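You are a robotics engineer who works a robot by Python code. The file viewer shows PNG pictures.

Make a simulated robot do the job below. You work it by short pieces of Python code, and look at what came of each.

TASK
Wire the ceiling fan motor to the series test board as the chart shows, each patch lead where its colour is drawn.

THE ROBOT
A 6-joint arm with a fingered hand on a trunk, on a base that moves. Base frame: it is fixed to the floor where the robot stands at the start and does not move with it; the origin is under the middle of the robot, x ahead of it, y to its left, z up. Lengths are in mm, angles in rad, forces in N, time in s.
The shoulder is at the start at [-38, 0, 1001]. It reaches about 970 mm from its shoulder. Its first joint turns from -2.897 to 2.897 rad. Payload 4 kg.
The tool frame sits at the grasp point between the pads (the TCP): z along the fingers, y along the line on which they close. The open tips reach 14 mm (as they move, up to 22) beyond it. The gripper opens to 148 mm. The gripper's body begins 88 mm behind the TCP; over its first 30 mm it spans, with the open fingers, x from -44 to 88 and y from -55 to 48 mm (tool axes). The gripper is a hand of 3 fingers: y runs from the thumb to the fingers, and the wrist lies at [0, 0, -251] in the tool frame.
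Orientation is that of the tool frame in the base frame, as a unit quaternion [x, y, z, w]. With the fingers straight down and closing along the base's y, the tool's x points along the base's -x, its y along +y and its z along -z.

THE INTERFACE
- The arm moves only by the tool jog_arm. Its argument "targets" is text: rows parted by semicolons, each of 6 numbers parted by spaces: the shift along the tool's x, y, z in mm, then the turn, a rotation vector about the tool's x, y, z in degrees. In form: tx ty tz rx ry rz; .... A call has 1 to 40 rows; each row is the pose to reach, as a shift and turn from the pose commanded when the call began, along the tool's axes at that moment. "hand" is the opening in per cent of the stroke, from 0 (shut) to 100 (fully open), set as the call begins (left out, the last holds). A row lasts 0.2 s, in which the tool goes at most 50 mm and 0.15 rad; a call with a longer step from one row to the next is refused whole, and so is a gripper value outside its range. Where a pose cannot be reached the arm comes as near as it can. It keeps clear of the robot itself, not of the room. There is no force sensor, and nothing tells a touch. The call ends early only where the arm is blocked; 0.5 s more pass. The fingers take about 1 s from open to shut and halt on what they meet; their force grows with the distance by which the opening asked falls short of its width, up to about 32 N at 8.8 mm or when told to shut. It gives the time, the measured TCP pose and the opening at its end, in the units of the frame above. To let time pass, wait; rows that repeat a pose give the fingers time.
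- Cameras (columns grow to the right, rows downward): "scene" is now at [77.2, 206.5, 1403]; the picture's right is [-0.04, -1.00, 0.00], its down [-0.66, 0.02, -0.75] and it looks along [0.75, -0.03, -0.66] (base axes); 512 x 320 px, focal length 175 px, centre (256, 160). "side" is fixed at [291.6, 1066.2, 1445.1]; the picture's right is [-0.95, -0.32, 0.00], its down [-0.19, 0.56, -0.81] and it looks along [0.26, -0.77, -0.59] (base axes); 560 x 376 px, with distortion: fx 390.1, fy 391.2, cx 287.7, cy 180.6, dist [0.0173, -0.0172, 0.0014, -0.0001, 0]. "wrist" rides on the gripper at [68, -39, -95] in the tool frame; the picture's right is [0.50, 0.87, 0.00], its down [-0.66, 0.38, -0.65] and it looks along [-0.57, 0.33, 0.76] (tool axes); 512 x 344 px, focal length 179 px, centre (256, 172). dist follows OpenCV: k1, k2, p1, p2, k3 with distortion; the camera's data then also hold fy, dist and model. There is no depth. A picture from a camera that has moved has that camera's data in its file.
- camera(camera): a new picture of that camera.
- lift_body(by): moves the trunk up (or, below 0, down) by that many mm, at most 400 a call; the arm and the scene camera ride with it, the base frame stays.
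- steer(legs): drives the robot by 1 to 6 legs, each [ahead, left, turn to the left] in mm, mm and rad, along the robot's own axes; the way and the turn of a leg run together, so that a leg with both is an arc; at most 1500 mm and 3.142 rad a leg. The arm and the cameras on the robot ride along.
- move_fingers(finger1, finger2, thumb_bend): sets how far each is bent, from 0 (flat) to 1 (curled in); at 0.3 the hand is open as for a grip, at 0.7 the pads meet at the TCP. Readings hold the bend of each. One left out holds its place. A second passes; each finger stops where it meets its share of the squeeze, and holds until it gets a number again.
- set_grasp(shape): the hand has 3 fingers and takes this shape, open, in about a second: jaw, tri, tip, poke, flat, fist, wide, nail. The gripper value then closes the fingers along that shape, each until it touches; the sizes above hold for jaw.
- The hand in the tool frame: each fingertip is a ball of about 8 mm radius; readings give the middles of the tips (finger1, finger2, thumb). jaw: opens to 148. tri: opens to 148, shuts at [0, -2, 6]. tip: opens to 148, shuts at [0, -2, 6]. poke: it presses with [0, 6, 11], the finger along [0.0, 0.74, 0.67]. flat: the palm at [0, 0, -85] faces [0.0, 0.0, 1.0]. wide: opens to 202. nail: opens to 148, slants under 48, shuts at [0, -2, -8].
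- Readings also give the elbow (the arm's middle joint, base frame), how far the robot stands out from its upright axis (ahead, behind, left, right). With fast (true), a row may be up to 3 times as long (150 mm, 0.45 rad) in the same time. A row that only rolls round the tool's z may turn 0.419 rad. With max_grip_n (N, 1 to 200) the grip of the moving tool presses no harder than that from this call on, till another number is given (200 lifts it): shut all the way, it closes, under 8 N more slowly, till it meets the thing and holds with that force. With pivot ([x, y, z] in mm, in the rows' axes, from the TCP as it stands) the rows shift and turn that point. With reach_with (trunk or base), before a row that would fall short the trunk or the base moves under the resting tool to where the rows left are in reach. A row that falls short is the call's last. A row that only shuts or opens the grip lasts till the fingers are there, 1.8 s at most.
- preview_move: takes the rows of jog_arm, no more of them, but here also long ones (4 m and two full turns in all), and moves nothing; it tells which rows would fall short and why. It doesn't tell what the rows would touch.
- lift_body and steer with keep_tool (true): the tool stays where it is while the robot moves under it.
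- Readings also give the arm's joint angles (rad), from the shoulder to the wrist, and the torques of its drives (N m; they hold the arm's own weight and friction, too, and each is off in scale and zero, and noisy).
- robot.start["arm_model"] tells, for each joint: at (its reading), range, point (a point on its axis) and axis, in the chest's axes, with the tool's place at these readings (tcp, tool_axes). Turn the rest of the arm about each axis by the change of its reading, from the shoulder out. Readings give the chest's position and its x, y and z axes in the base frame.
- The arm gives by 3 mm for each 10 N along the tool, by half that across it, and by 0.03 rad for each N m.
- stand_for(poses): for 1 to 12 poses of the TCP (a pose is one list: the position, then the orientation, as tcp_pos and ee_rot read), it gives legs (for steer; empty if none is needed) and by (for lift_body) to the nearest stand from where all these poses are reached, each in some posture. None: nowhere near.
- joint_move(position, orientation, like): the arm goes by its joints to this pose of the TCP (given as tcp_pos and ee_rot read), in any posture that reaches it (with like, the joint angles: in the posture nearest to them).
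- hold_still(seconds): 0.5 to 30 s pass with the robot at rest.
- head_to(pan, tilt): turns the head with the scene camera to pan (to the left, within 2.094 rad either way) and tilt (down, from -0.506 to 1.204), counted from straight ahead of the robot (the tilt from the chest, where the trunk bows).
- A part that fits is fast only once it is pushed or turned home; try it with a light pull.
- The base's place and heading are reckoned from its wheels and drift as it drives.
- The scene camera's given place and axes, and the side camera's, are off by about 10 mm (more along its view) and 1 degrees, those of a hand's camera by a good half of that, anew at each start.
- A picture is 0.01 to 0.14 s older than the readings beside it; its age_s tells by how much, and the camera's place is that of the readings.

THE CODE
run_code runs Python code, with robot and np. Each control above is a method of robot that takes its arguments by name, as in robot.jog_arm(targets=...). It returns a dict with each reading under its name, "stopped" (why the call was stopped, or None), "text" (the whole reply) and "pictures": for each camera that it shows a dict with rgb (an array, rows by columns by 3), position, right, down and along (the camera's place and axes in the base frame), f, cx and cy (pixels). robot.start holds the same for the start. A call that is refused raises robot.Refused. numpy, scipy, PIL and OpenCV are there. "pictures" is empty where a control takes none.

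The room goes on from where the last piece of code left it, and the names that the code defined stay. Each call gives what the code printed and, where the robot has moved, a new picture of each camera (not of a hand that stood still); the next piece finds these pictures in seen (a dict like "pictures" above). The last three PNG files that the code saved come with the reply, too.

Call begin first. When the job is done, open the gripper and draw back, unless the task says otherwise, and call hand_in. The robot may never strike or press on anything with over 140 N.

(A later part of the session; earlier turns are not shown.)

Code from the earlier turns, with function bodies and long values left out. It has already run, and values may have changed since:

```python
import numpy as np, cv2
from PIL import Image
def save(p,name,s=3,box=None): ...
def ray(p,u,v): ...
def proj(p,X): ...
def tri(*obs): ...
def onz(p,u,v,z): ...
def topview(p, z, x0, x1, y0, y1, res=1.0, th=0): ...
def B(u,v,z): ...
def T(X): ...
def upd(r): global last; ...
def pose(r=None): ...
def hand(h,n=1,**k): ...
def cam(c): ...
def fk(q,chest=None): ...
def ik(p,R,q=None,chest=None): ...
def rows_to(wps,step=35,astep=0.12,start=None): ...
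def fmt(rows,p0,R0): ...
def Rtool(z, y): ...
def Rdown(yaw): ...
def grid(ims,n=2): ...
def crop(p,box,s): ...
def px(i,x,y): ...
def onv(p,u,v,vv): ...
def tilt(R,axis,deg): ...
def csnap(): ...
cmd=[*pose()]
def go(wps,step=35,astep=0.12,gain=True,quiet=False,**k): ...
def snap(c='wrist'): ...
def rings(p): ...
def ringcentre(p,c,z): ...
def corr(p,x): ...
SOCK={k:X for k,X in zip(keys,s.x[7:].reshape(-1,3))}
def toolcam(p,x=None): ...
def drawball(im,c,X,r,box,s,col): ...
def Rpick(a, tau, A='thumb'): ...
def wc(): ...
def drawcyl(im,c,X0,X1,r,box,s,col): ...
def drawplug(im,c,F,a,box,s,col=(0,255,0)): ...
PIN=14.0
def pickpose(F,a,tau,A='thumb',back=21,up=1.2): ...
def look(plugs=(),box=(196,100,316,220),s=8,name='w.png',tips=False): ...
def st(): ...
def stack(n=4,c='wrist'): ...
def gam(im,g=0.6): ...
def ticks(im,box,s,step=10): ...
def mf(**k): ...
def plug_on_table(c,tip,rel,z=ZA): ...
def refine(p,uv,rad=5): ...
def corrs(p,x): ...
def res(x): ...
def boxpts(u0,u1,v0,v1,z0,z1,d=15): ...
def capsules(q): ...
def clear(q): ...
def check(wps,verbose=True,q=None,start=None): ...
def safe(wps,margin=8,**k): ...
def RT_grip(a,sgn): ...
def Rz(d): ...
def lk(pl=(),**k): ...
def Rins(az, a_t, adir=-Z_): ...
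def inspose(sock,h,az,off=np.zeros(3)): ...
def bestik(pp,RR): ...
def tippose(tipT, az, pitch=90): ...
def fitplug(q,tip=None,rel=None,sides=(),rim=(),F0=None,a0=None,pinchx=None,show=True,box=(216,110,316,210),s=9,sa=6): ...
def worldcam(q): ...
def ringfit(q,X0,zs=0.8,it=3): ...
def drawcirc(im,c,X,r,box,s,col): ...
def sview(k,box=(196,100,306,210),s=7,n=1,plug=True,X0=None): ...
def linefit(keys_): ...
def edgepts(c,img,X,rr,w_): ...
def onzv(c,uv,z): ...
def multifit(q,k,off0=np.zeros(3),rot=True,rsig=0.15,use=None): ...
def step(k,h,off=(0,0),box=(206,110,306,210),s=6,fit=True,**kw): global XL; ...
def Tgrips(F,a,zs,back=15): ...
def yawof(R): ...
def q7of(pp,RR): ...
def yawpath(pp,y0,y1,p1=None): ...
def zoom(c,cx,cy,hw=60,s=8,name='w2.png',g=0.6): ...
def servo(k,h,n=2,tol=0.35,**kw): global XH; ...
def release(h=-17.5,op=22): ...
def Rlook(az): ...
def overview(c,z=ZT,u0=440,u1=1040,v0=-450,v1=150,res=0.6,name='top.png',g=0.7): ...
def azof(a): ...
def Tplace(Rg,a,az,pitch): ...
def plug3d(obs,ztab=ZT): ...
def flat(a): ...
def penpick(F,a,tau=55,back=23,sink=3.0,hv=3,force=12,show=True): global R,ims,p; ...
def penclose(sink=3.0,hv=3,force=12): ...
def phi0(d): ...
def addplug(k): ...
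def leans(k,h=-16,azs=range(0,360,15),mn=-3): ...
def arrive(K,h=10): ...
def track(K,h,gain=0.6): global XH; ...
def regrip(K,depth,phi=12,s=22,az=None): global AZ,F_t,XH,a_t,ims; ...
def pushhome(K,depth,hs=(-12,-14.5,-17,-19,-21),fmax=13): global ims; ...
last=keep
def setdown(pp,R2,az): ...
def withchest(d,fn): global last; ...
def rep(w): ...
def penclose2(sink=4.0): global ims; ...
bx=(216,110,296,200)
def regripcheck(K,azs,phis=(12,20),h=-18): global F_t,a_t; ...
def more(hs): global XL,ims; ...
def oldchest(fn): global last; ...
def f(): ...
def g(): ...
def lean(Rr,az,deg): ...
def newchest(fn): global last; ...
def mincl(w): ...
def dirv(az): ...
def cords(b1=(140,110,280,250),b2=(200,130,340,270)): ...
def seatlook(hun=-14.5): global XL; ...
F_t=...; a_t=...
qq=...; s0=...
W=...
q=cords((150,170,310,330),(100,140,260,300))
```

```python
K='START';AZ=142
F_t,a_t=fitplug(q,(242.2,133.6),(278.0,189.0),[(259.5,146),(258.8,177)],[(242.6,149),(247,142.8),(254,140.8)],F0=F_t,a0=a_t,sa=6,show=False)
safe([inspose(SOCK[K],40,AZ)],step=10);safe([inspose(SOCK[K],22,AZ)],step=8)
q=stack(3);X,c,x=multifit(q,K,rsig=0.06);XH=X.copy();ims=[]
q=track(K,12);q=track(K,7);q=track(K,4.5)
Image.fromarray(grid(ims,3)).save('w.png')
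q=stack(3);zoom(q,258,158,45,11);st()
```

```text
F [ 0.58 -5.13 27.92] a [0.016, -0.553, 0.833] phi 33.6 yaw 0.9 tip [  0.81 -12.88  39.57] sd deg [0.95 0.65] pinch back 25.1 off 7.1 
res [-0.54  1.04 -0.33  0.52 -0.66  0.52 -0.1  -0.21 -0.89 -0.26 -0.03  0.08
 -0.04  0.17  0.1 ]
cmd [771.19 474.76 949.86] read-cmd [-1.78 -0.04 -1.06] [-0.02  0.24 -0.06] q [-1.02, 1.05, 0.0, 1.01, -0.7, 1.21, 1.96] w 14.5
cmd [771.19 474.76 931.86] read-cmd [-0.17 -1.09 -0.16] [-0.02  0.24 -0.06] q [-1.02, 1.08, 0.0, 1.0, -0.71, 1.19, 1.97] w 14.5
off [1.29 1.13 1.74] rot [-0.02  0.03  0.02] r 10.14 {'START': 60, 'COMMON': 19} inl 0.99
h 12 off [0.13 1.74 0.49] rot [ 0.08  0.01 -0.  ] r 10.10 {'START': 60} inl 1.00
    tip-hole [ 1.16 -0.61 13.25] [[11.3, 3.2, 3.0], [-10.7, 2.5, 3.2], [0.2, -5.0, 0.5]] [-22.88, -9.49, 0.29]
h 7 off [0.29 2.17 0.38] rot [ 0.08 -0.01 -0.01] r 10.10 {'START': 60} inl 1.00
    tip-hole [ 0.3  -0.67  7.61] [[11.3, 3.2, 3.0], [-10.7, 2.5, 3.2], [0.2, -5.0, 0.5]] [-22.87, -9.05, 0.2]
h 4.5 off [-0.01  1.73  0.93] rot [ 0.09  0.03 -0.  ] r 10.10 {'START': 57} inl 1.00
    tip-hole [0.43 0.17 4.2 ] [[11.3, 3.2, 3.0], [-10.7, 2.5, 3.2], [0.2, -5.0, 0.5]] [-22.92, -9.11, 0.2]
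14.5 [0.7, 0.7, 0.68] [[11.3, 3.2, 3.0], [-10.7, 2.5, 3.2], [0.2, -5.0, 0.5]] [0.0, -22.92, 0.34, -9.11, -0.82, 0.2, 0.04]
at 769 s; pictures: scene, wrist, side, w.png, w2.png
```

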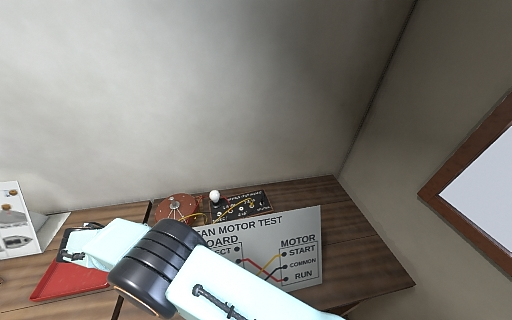

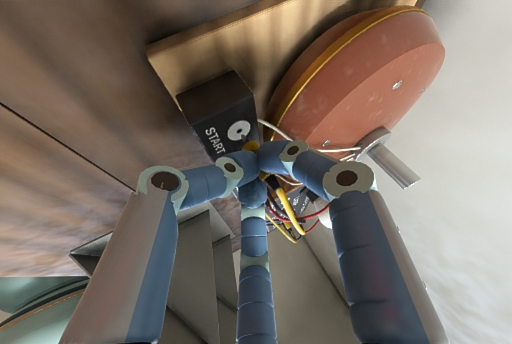

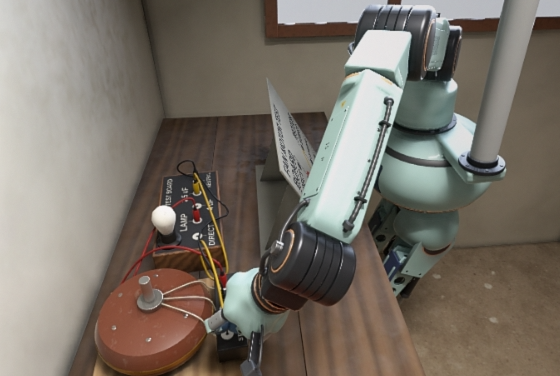

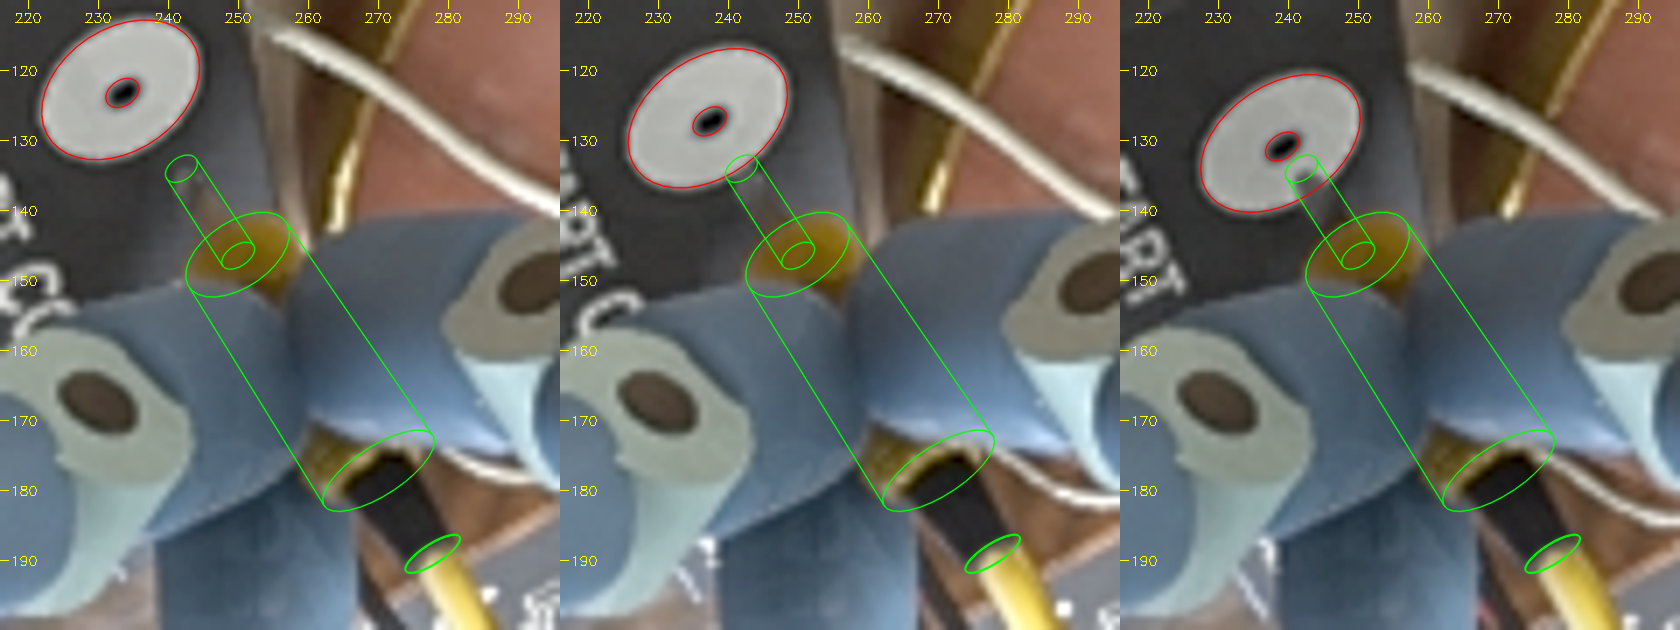

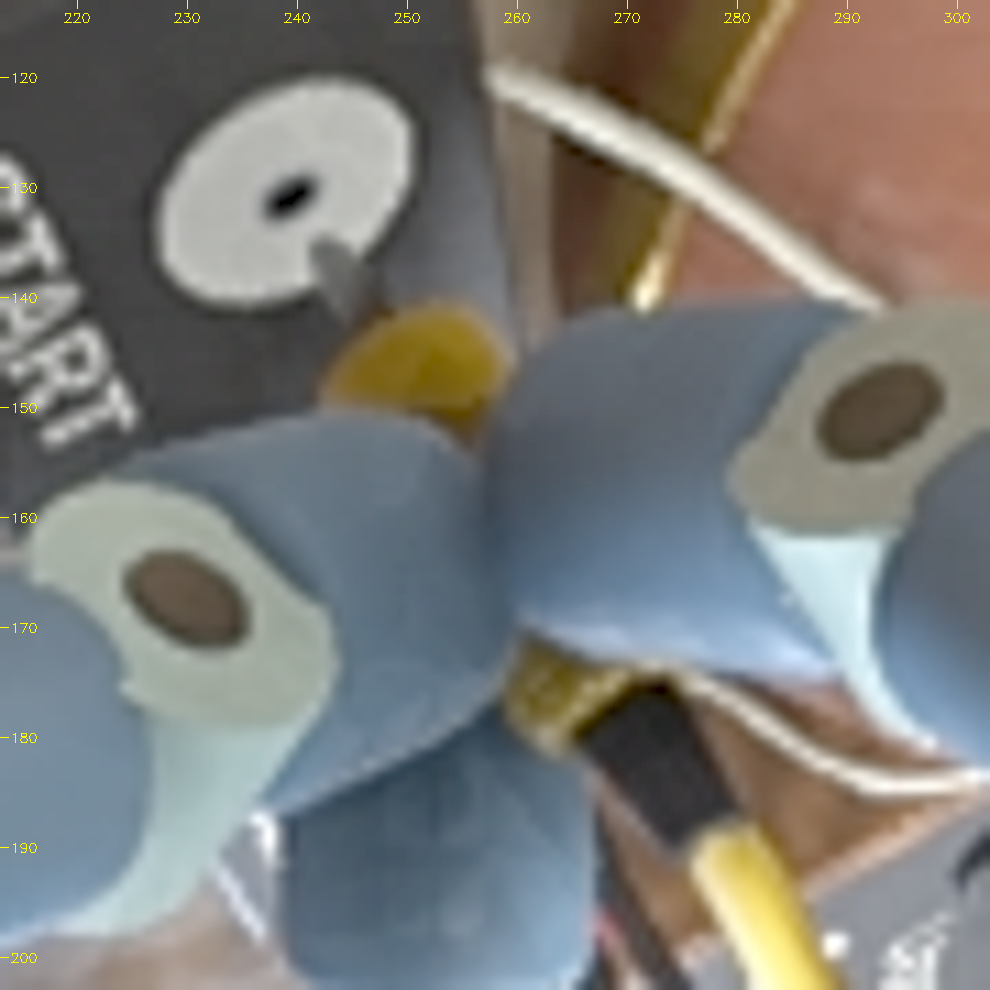

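```python
F_t,a_t=fitplug(q,(242.3,134.8),(277.8,188.8),[(259.5,146),(258.8,177)],[(242.8,148.5),(247,142.8),(254,140.7)],F0=F_t,a0=a_t,sa=4,show=False)
ims=[]
q=track(K,2.5);q=track(K,1.2)
t0=last['joint torques'][1]
for h in (0,-1.5,-3):
    q=step(K,h,box=bx,s=7)
    if last['joint torques'][1]-t0>1.8: print('contact');break
Image.fromarray(grid(ims,3)).save('w.png');q=stack(2);zoom(q,245,140,25,20)
```

```text
F [ 0.18 -4.88 28.11] a [-0.005, -0.536, 0.845] phi 32.4 yaw -0.3 tip [  0.11 -12.37  39.94] sd deg [0.9  0.63] pinch back 25.3 off 6.9 
res [-0.32  0.11 -0.25  0.18 -0.23  0.38 -0.15  0.21 -0.14 -0.    0.34  0.27
 -0.05  0.03  0.02]
h 2.5 off [-0.16  1.91  1.49] rot [ 0.07  0.01 -0.  ] r 10.10 {'START': 56} inl 1.00
    tip-hole [ 0.32 -0.11  1.82] [[11.3, 3.2, 3.0], [-10.7, 2.5, 3.2], [0.2, -5.0, 0.5]] [-23.18, -9.1, 0.23]
h 1.2 off [-0.12  1.83  1.78] rot [ 0.08  0.01 -0.  ] r 10.10 {'START': 56} inl 1.00
    tip-hole [0.09 0.04 0.64] [[11.3, 3.2, 3.0], [-10.7, 2.5, 3.2], [0.2, -5.0, 0.5]] [-22.85, -9.67, 0.27]
h 0 off [-0.    2.65  1.75] rot [ 0.09 -0.01 -0.  ] r 10.11 {'START': 57} inl 1.00
    tip-hole [-0.09 -0.81 -0.19] [[11.3, 3.2, 3.0], [-10.7, 2.5, 3.2], [0.2, -5.0, 0.5]] [-23.2, -9.67, 0.31]
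h -1.5 off [-0.18  2.01  1.77] rot [ 0.08  0.02 -0.  ] r 10.10 {'START': 56} inl 1.00
    tip-hole [ 0.09 -0.16 -1.72] [[11.3, 3.2, 3.0], [-10.7, 2.5, 3.2], [0.2, -5.0, 0.5]] [-23.44, -8.95, 0.2]
h -3 off [-0.2   1.88  0.9 ] rot [ 0.08 -0.01 -0.  ] r 10.10 {'START': 56} inl 1.00
    tip-hole [ 0.11 -0.04 -2.35] [[11.3, 3.2, 3.0], [-11.0, 2.5, 3.7], [0.2, -5.0, 0.5]] [-22.72, -9.56, 0.2]
at 772 s; pictures: scene, wrist, side, w.png, w2.png
```

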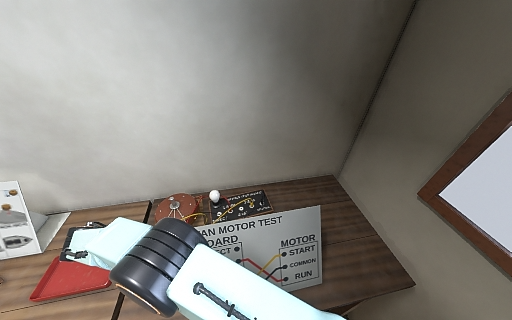

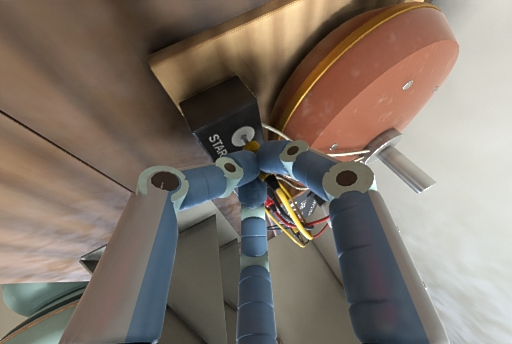

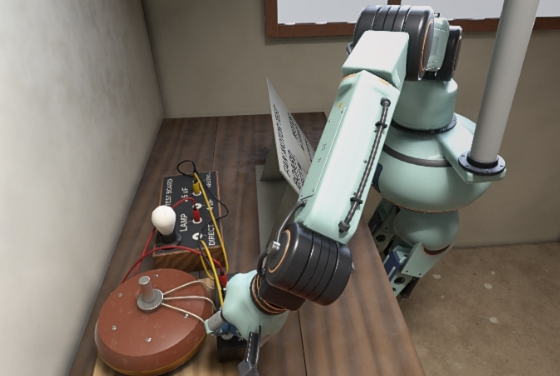

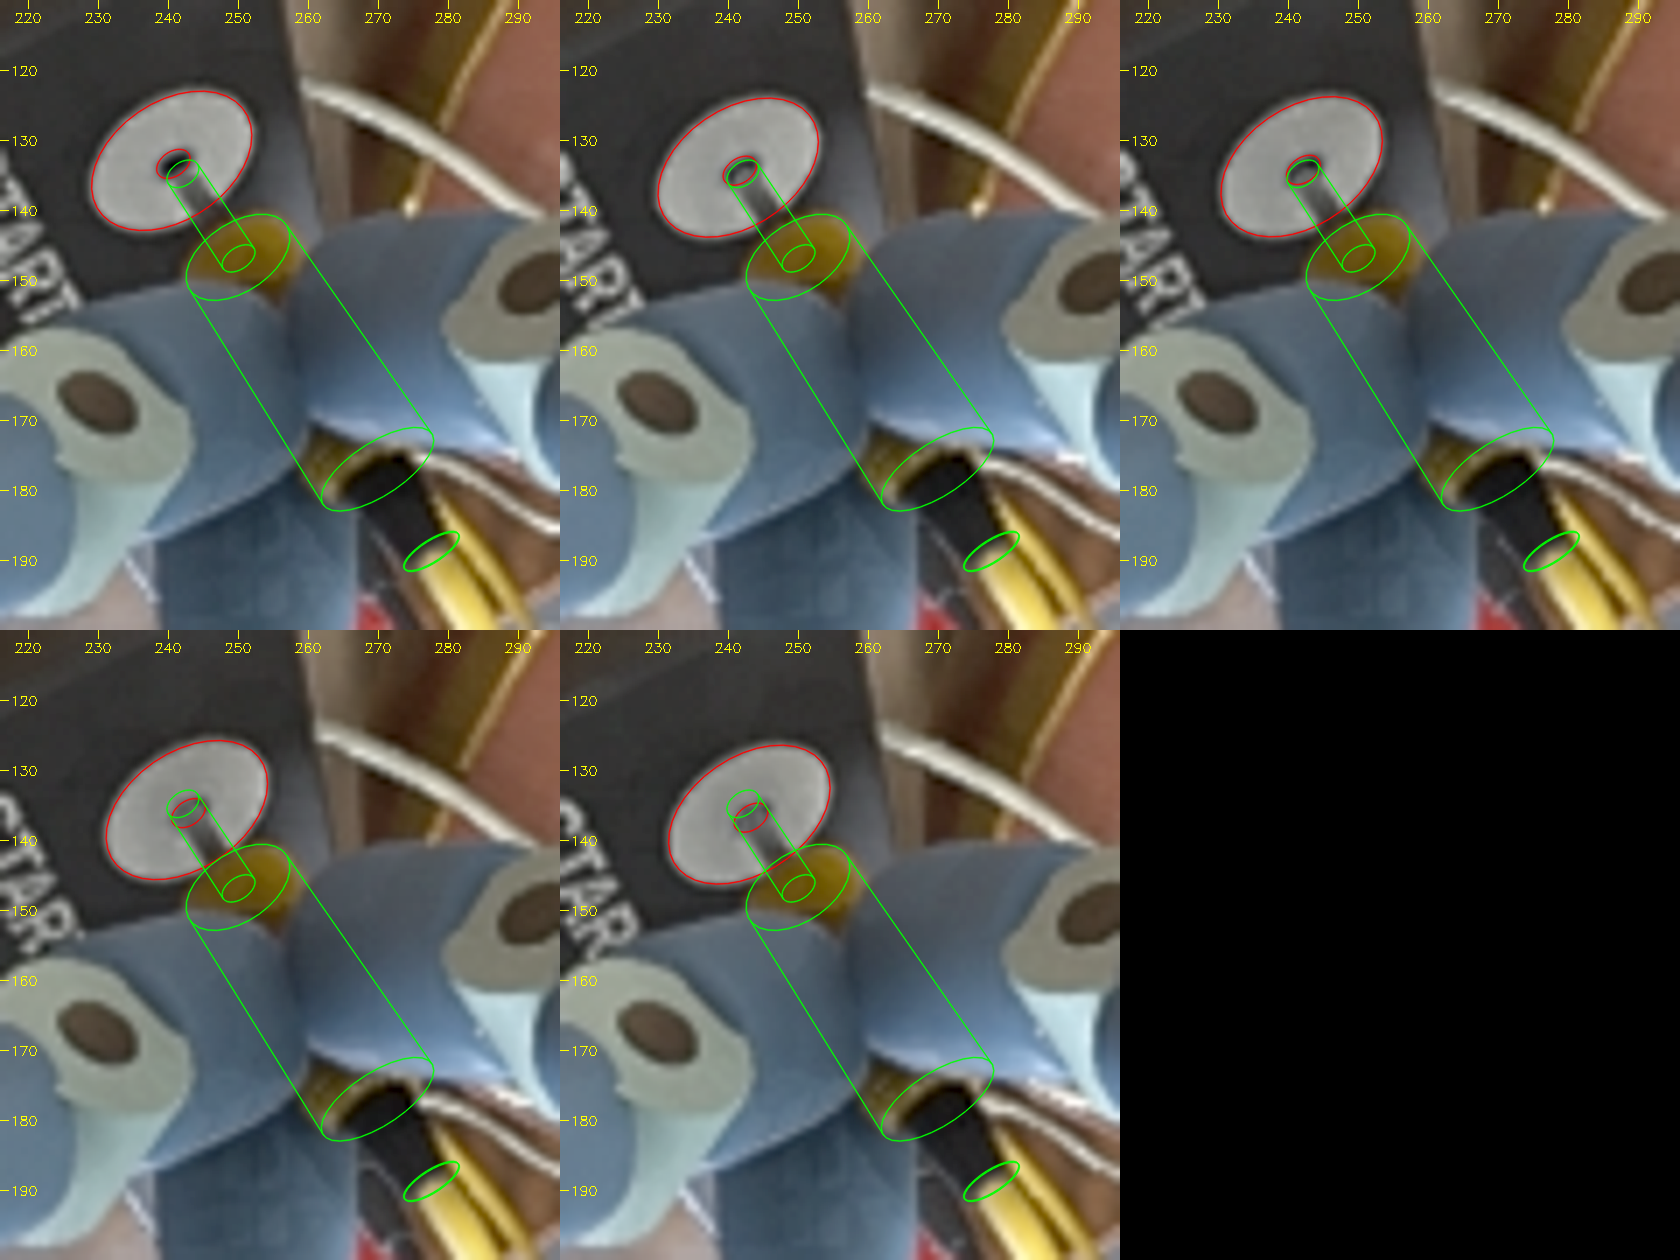

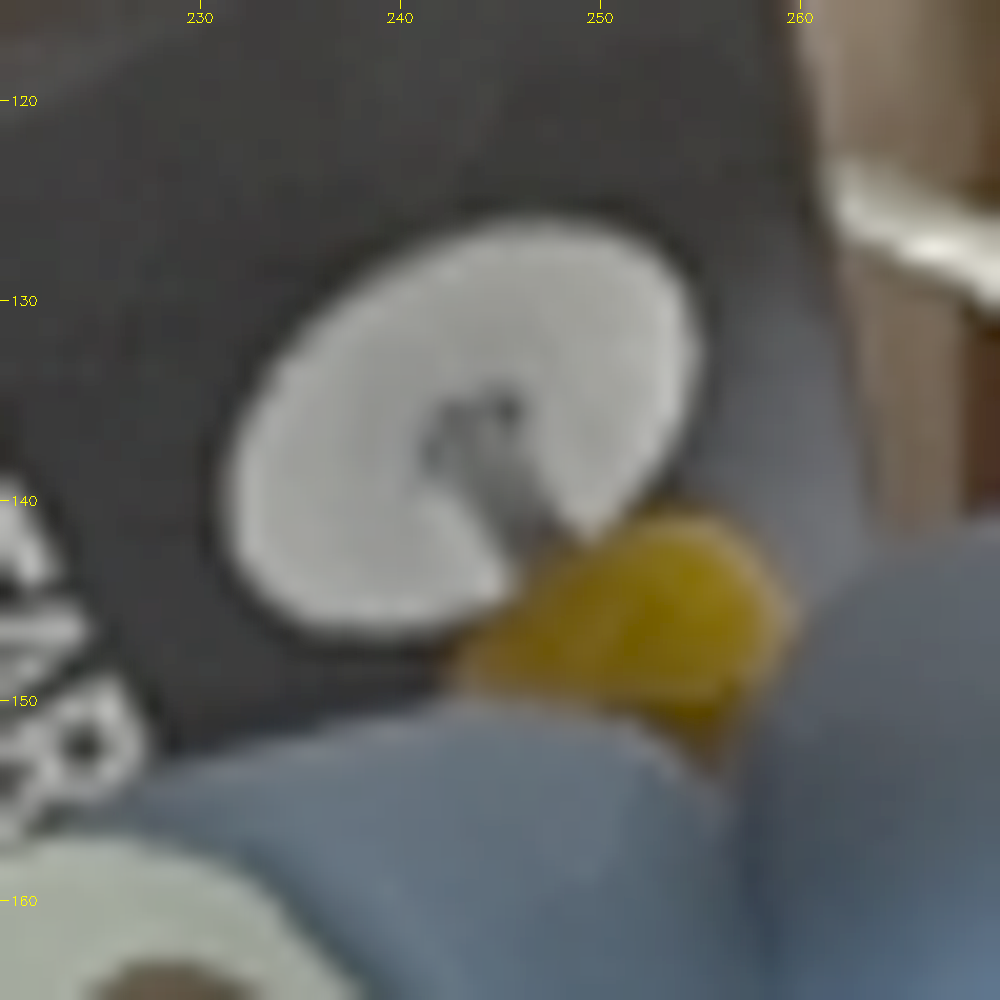

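```python
ims=[];t0=-23.1
for h in (-4.3,-5.6):
    q=step(K,h,box=bx,s=7)
    if last['joint torques'][1]-t0>1.8: print('contact');break
Image.fromarray(grid(ims,2)).save('w.png');q=stack(2);zoom(q,245,140,25,20)
```

```text
h -4.3 off [-0.11  1.89  0.88] rot [ 0.05 -0.01 -0.  ] r 10.10 {'START': 56} inl 1.00
    tip-hole [ 0.02 -0.04 -3.63] [[11.3, 3.2, 3.0], [-11.0, 2.5, 3.7], [0.2, -5.0, 0.5]] [-22.92, -9.38, 0.17]
h -5.6 off [-0.16  2.5   0.74] rot [ 0.02 -0.02 -0.  ] r 10.10 {'START': 54} inl 0.99
    tip-hole [ 0.07 -0.65 -4.79] [[10.9, 1.5, 3.4], [-11.3, 2.4, 2.9], [0.2, -5.0, 0.5]] [-22.64, -8.73, 0.12]
at 773 s; pictures: scene, wrist, side, w.png, w2.png
```

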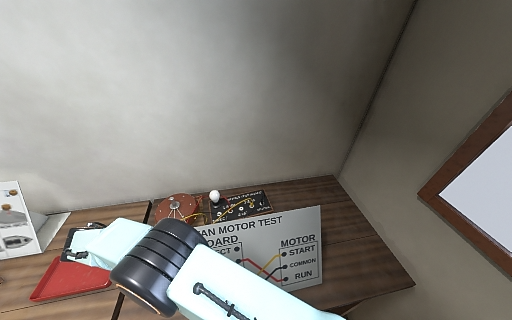

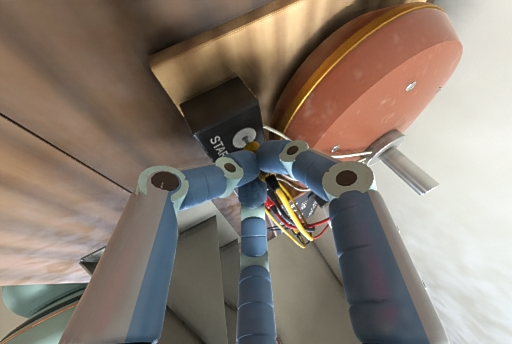

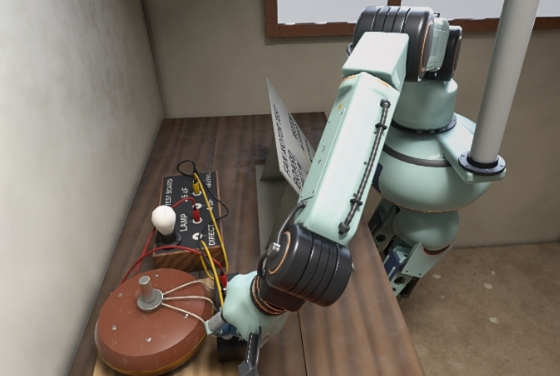

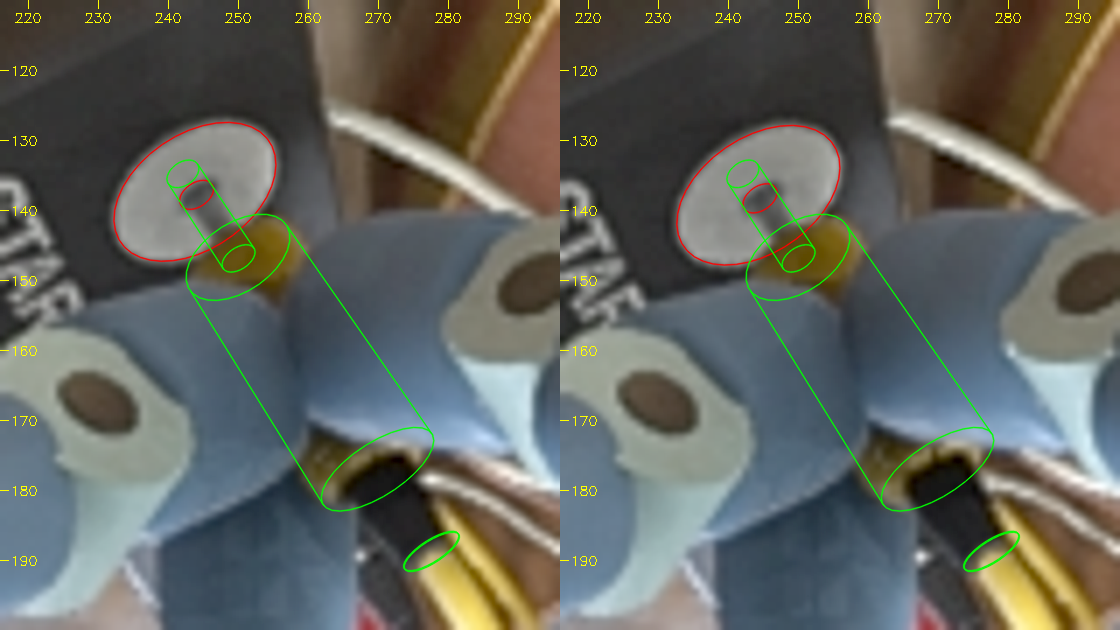

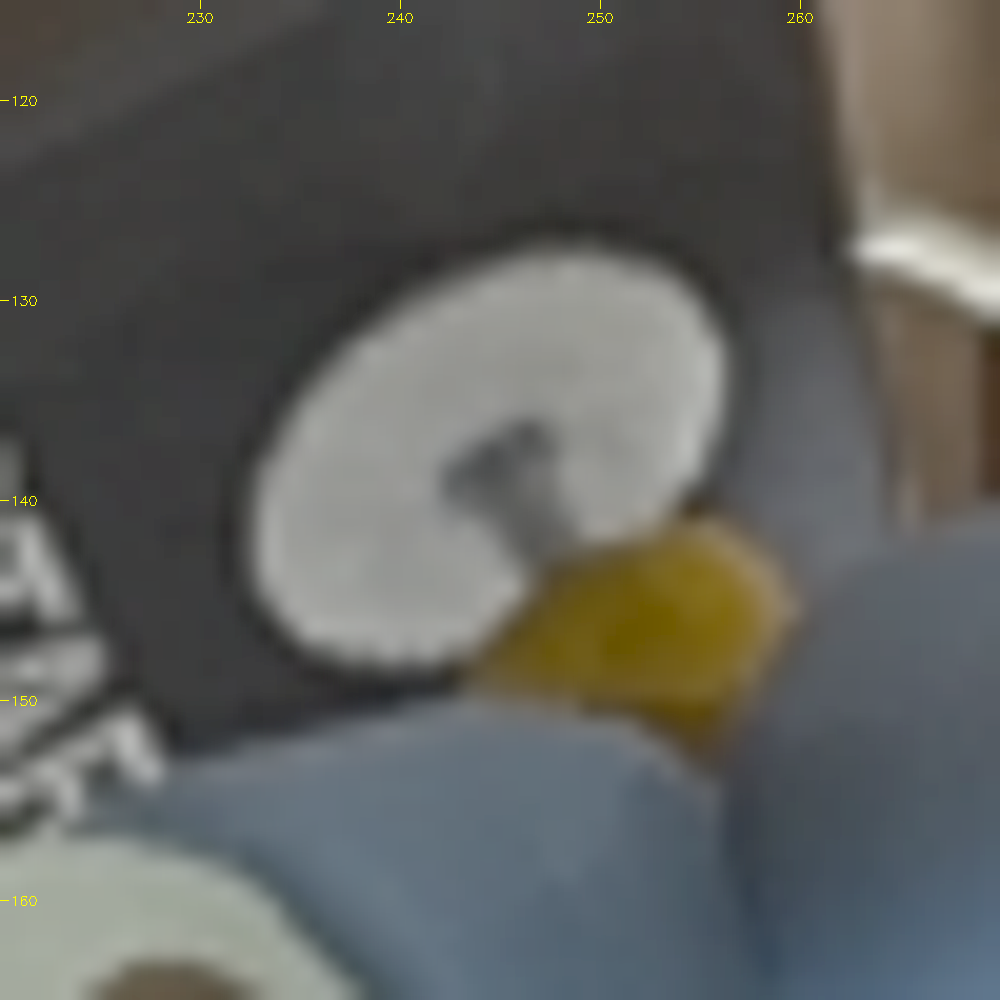

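```python
ims=[]
for h in (-7.5,-9.3,-11,-12.7):
    q=step(K,h,box=bx,s=6)
Image.fromarray(grid(ims,2)).save('w2.png')
```

```text
h -7.5 off [ 1.23  1.79 -0.2 ] rot [-0.    0.02 -0.01] r 10.10 {'START': 50} inl 1.00
    tip-hole [-1.32  0.05 -5.75] [[10.9, 1.5, 3.4], [-11.3, 2.4, 2.9], [0.2, -5.0, 0.5]] [-21.14, -8.72, 0.19]
h -9.3 off [ 1.03  1.43 -1.31] rot [-0.    0.02 -0.01] r 10.10 {'START': 38} inl 1.00
    tip-hole [-1.12  0.42 -6.44] [[10.9, 1.5, 3.4], [-11.3, 2.4, 2.9], [0.2, -5.0, 0.5]] [-20.64, -7.68, -0.05]
h -11 off [ 0.94  1.72 -0.5 ] rot [ 0.    0.03 -0.01] r 10.10 {'START': 41} inl 1.00
    tip-hole [-1.03  0.13 -8.95] [[10.9, 1.5, 3.4], [-11.3, 2.4, 2.9], [0.2, -5.0, 0.5]] [-21.79, -7.97, 0.08]
h -12.7 off [ 0.98  2.02 -1.49] rot [-0.    0.01 -0.01] r 10.10 {'START': 29} inl 1.00
    tip-hole [-1.07 -0.17 -9.66] [[10.0, 3.1, 3.8], [-10.7, 2.9, 2.8], [0.2, -5.0, 0.5]] [-19.02, -7.1, -0.16]
at 776 s; pictures: scene, wrist, side, w2.png
```

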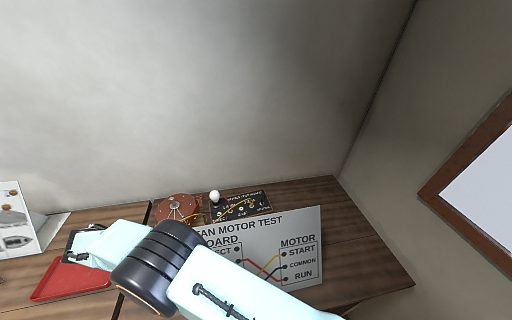

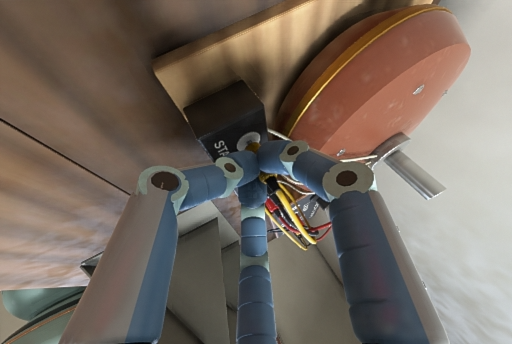

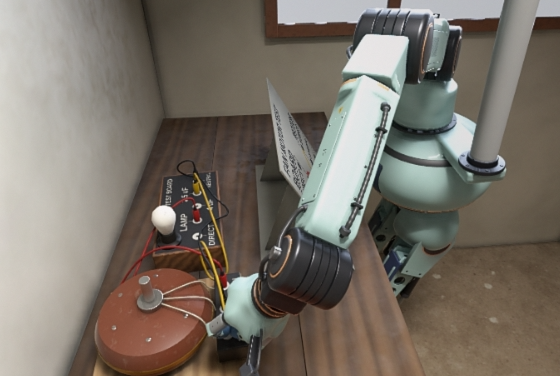

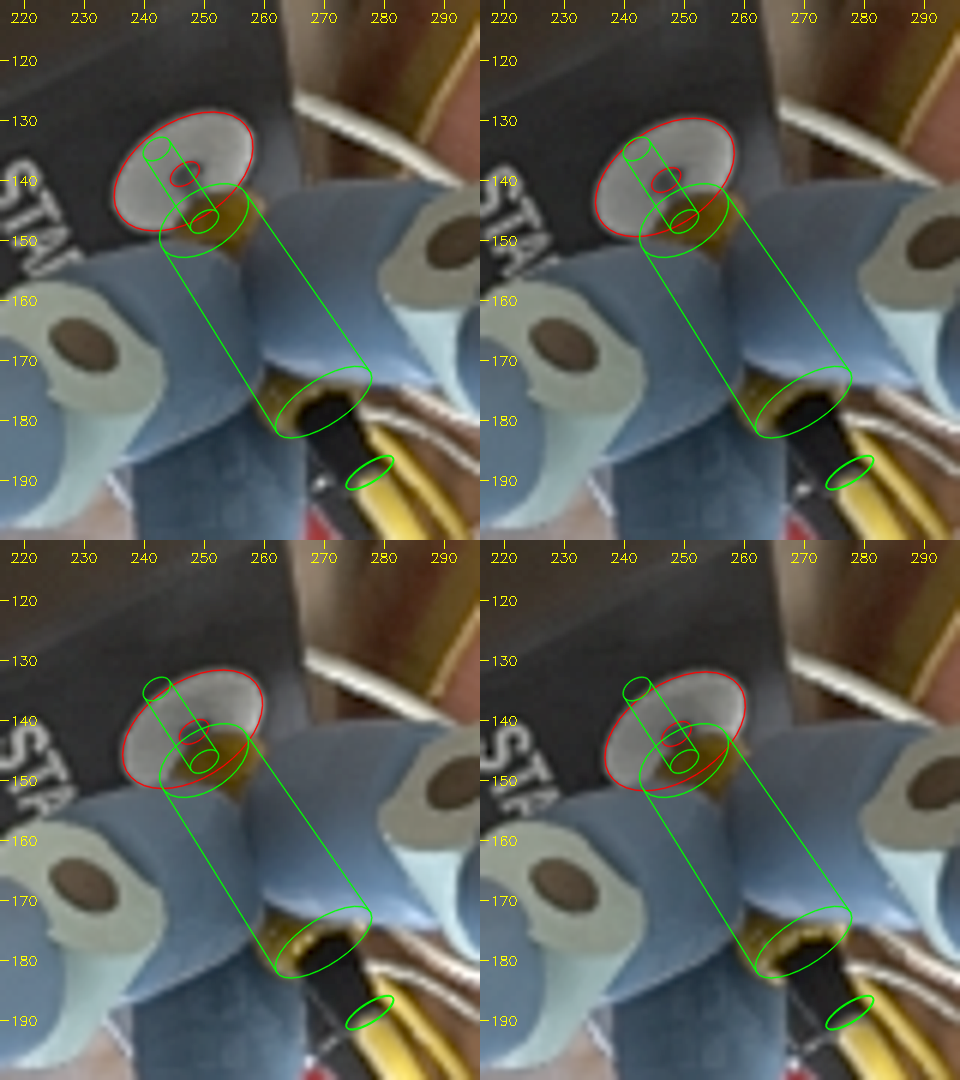

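```python
go(inspose(XH,-10.5,AZ),step=2,gain=False,quiet=True)
XH=SOCK[K]+B(0.3,1.8,0.7)
hand(19,4);q=stack(2);i0=zoom(q,258,158,45,8,g=0.5,name=None)
a_t=phi0(14);F_t=np.array([0,0.3,6])+22*a_t;AZ=138
w=inspose(XH,-8.5,AZ);check(w);safe(w,step=3,astep=0.05,margin=0,gain=False,quiet=True);ims=[]
q=step(K,-8.5,box=(213,113,303,203),s=8)
Image.fromarray(np.hstack([i0,ims[0]])).save('w2.png')
```

```text
ik err 0.0 lim 0.89 [-0.89, 1.08, 0.0, 0.97, -0.35, 1.08, 1.78] {'motor': (14, 'f30'), 'plug_RUN': (54, 'f150'), 'plug_COMMON': (13, 'f150')}
h -8.5 off [-0.95  1.09 -0.15] rot [ 0.04 -0.01  0.18] r 10.10 {'START': 19, 'RUN': 17} inl 0.99
    tip-hole [ 1.25  0.71 -7.65] [[19.3, 10.6, 5.9], [-20.0, 11.1, 5.9], [0.2, -22.0, 5.4]] [-22.82, -9.53, 0.12]
at 780 s; pictures: scene, wrist, side, w2.png
```

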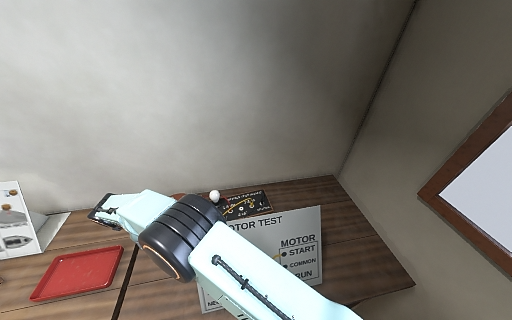

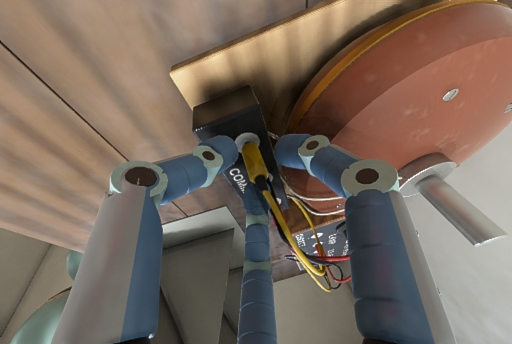

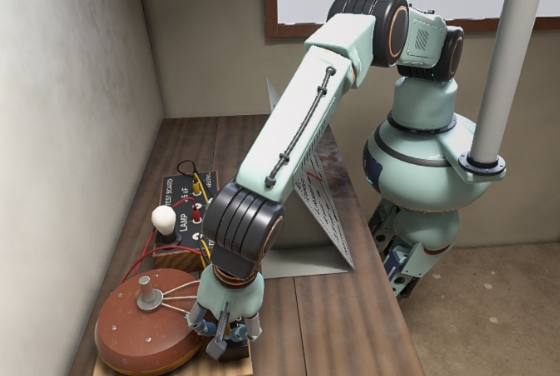

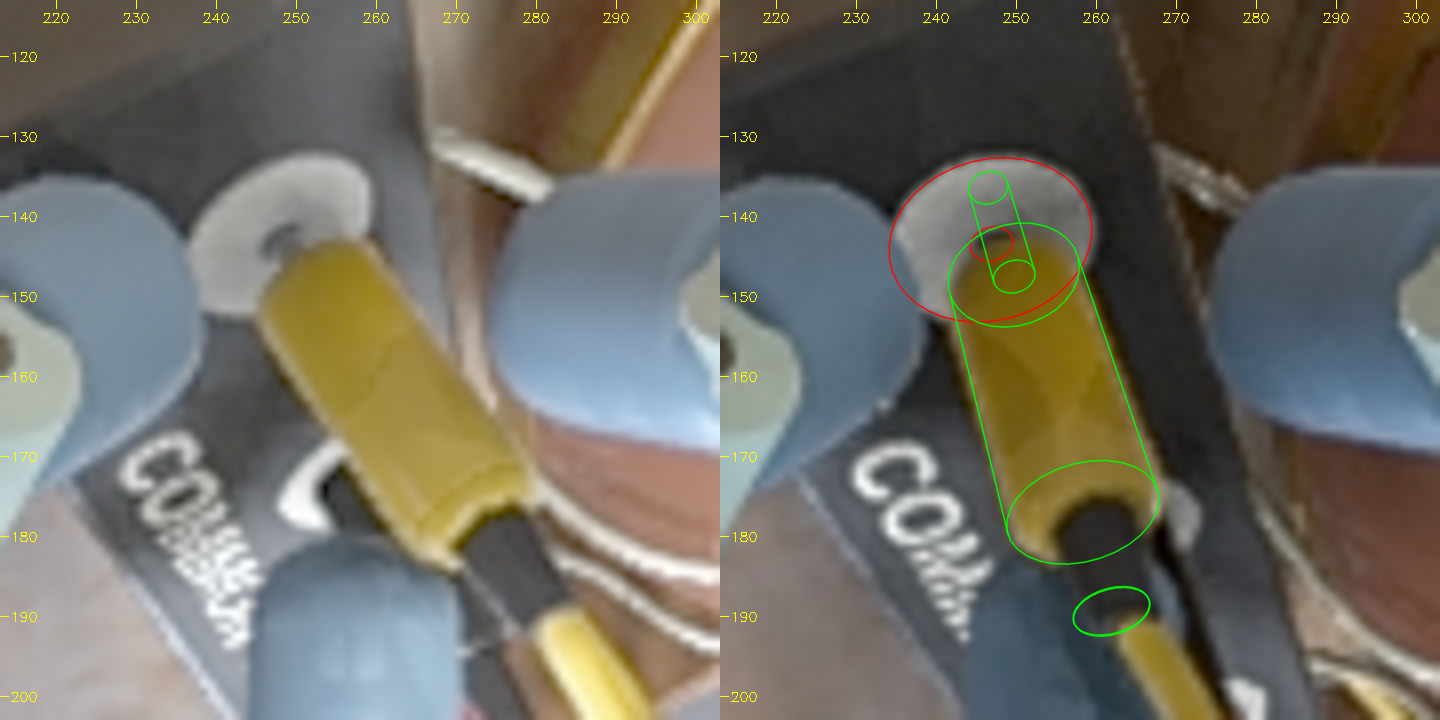

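```python
h=pushhome(K,7.5,hs=(-10,-12.5,-15,-17.5,-19.5,-21.5))
```

```text
h -7.5 off [0.65 1.33 1.09] rot [ 0.05 -0.01  0.24] r 10.10 {'START': 23, 'RUN': 15} inl 0.99
    tip-hole [-1.22 -0.03 -7.89] [[19.3, 10.6, 5.9], [-20.0, 11.1, 5.9], [0.2, -22.0, 5.4]] [-22.9, -9.75, 0.11]
7.7 [0.68, 0.68, 0.69] [[11.0, 5.8, 4.2], [-10.4, 6.5, 6.1], [0.4, -9.4, 6.0]] [0.98, -24.63, 0.13, -11.41, -1.13, 0.13, 0.01]
h -7.5 off [-0.01  1.14  0.87] rot [0.06 0.   0.2 ] r 10.10 {'START': 20, 'RUN': 15} inl 0.99
    tip-hole [-0.56  0.16 -7.67] [[11.0, 5.8, 4.2], [-10.4, 6.5, 6.1], [0.4, -9.4, 6.0]] [-24.71, -11.35, 0.06]
h -10 off [ 0.47  1.14 -1.23] rot [0.03 0.   0.18] r 10.10 {'START': 22, 'RUN': 16} inl 1.00
    tip-hole [-1.04  0.16 -8.07] [[11.0, 5.8, 4.2], [-9.6, 5.6, 5.1], [-0.2, -8.8, 5.8]] [-22.07, -8.98, 0.13]
   force ~1 N
h -12.5 off [ 1.05  1.06 -2.13] rot [0.02 0.01 0.13] r 10.10 {'START': 19, 'RUN': 16} inl 0.99
    tip-hole [-1.62  0.24 -9.67] [[11.0, 5.8, 4.2], [-9.6, 5.6, 5.1], [-0.2, -8.8, 5.8]] [-20.37, -8.5, 0.18]
   force ~4 N
h -15 off [0. 0. 0.] rot [0. 0. 0.] r 10.10 {} inl 1.00
    tip-hole [ -0.57   1.3  -14.3 ] [[10.9, 7.3, 5.2], [-9.6, 5.6, 5.1], [-0.2, -8.8, 5.8]] [-19.61, -8.04, -0.08]
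   force ~5 N
h -17.5 off [0. 0. 0.] rot [0. 0. 0.] r 10.10 {} inl 1.00
    tip-hole [ -0.57   1.3  -16.8 ] [[11.3, 5.4, 4.8], [-9.6, 5.6, 5.1], [-0.2, -8.8, 5.8]] [-18.55, -6.72, -0.04]
   force ~6 N
h -19.5 off [0. 0. 0.] rot [0. 0. 0.] r 10.10 {} inl 1.00
    tip-hole [ -0.57   1.3  -18.8 ] [[10.7, 7.4, 5.8], [-10.4, 7.5, 5.7], [-0.2, -8.8, 5.8]] [-16.38, -5.17, 0.0]
   force ~10 N
h -21.5 off [0. 0. 0.] rot [0. 0. 0.] r 10.10 {} inl 1.00
    tip-hole [ -0.57   1.3  -20.8 ] [[10.7, 7.4, 5.8], [-10.2, 5.7, 6.5], [-0.2, -8.8, 5.8]] [-17.75, -5.92, -0.01]
   force ~8 N
at 787 s; pictures: scene, wrist, side, w2.png
```

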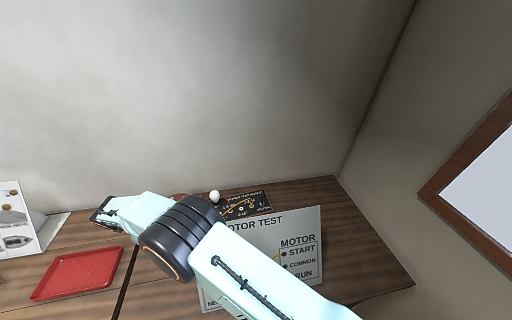

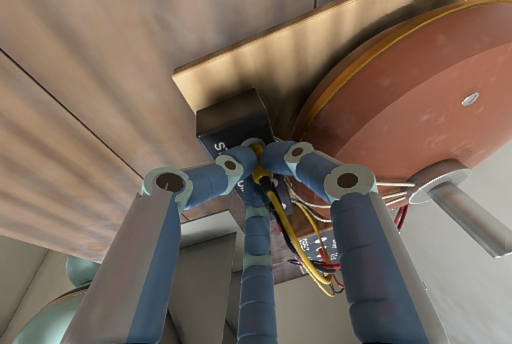

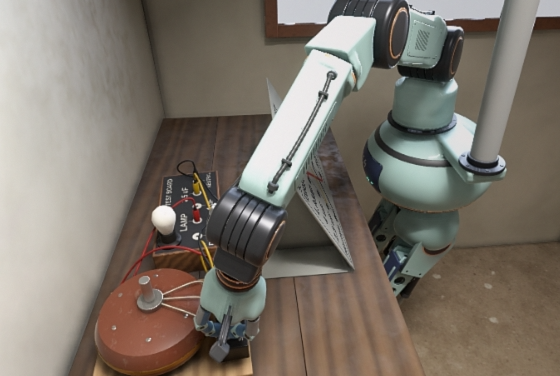

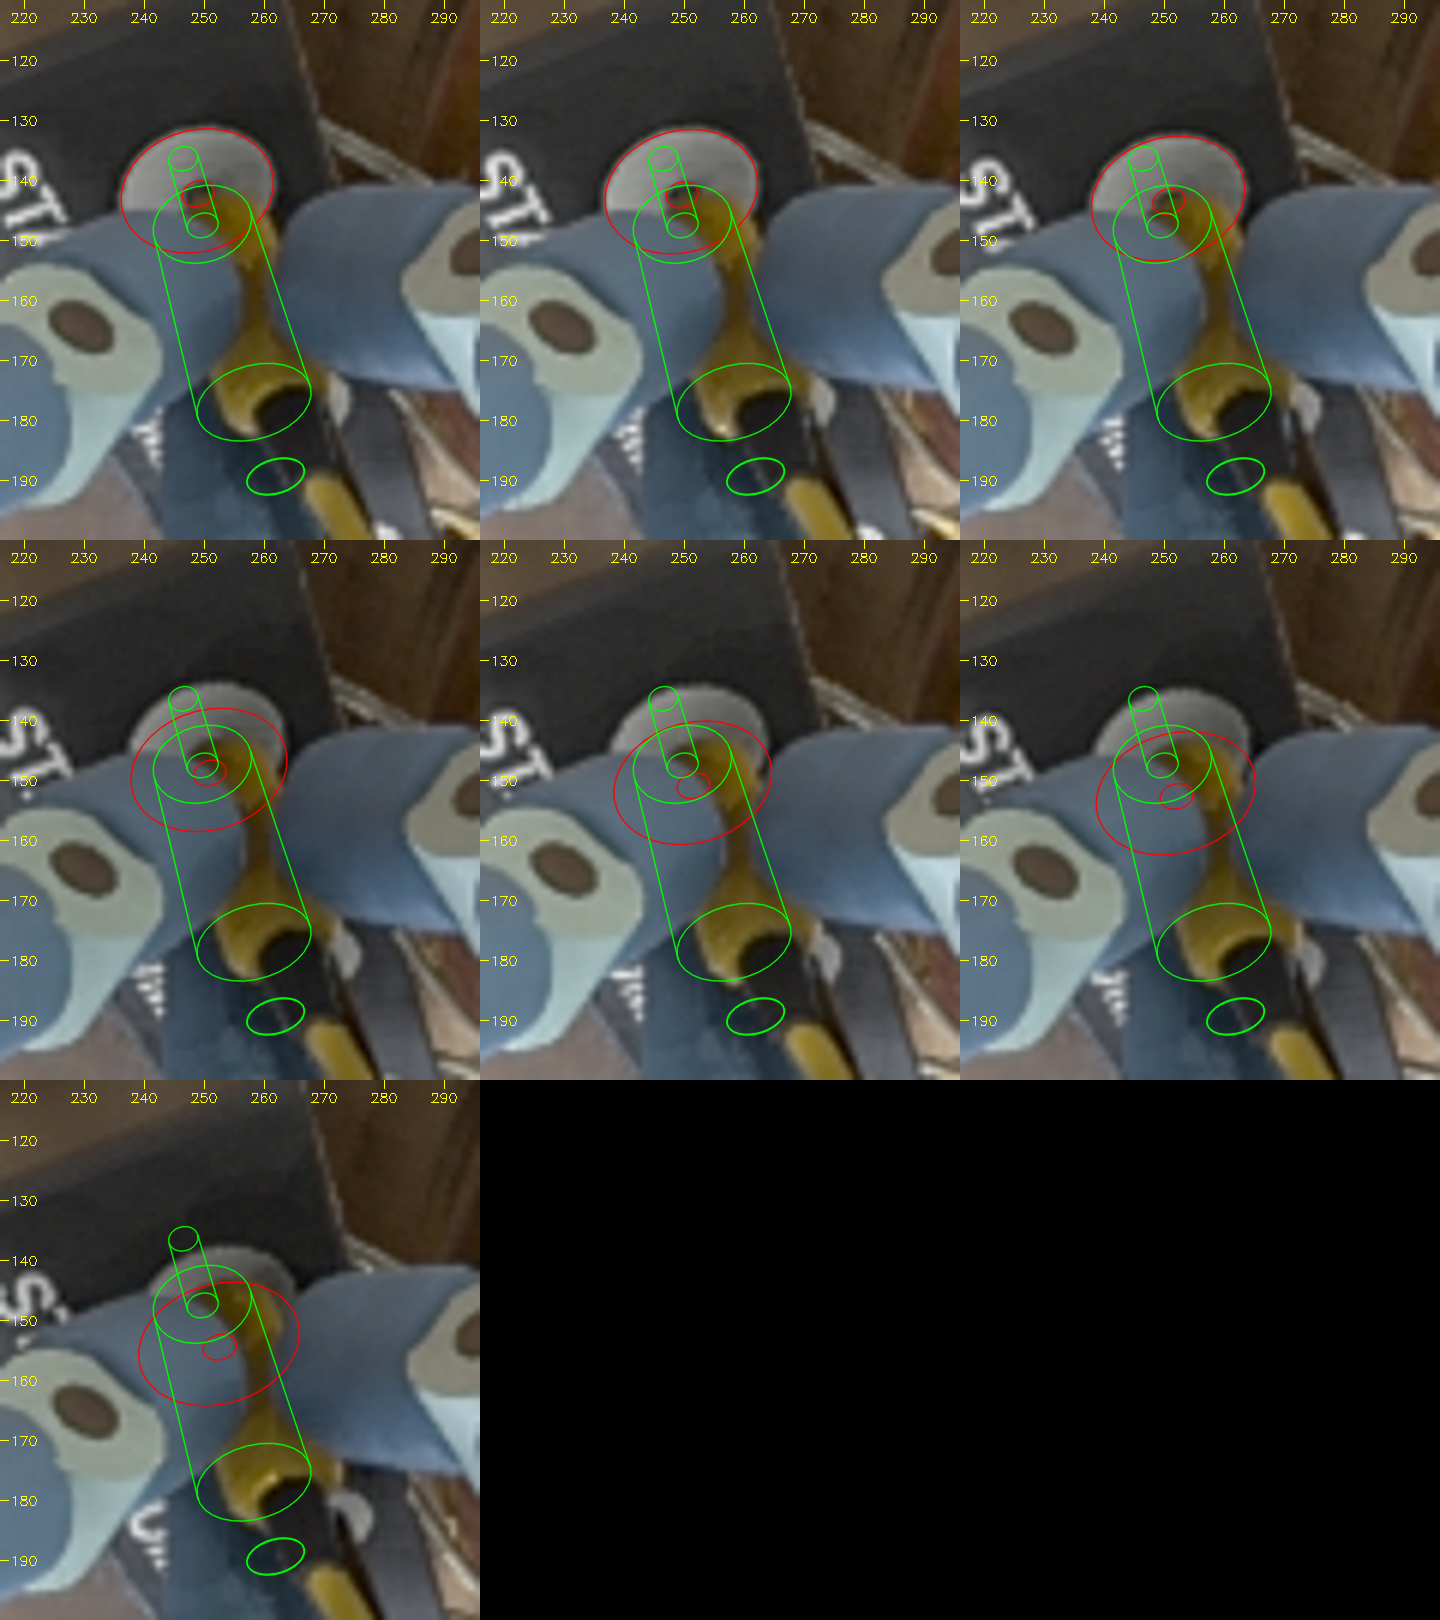

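```python
ims=[]
for h in (-23.5,-25.5): q=step(K,h,box=bx,s=7,fit=False)
Image.fromarray(grid(ims,2)).save('w.png')
seatlook(-15)
```

```text
h -23.5 [[10.7, 7.4, 5.8], [-9.7, 7.0, 4.5], [-0.7, -8.4, 5.0]] [-17.32, -6.49, -0.1]
h -25.5 [[10.7, 7.4, 5.8], [-9.7, 5.9, 4.8], [-0.1, -9.5, 4.7]] [-15.3, -5.35, -0.29]
off [ 0.88  1.01 -0.5 ] rot [0.05 0.   0.25] r 10.10 {'START': 19, 'RUN': 16} inl 0.98
at 791 s; pictures: scene, wrist, side, w.png, w2.png
```

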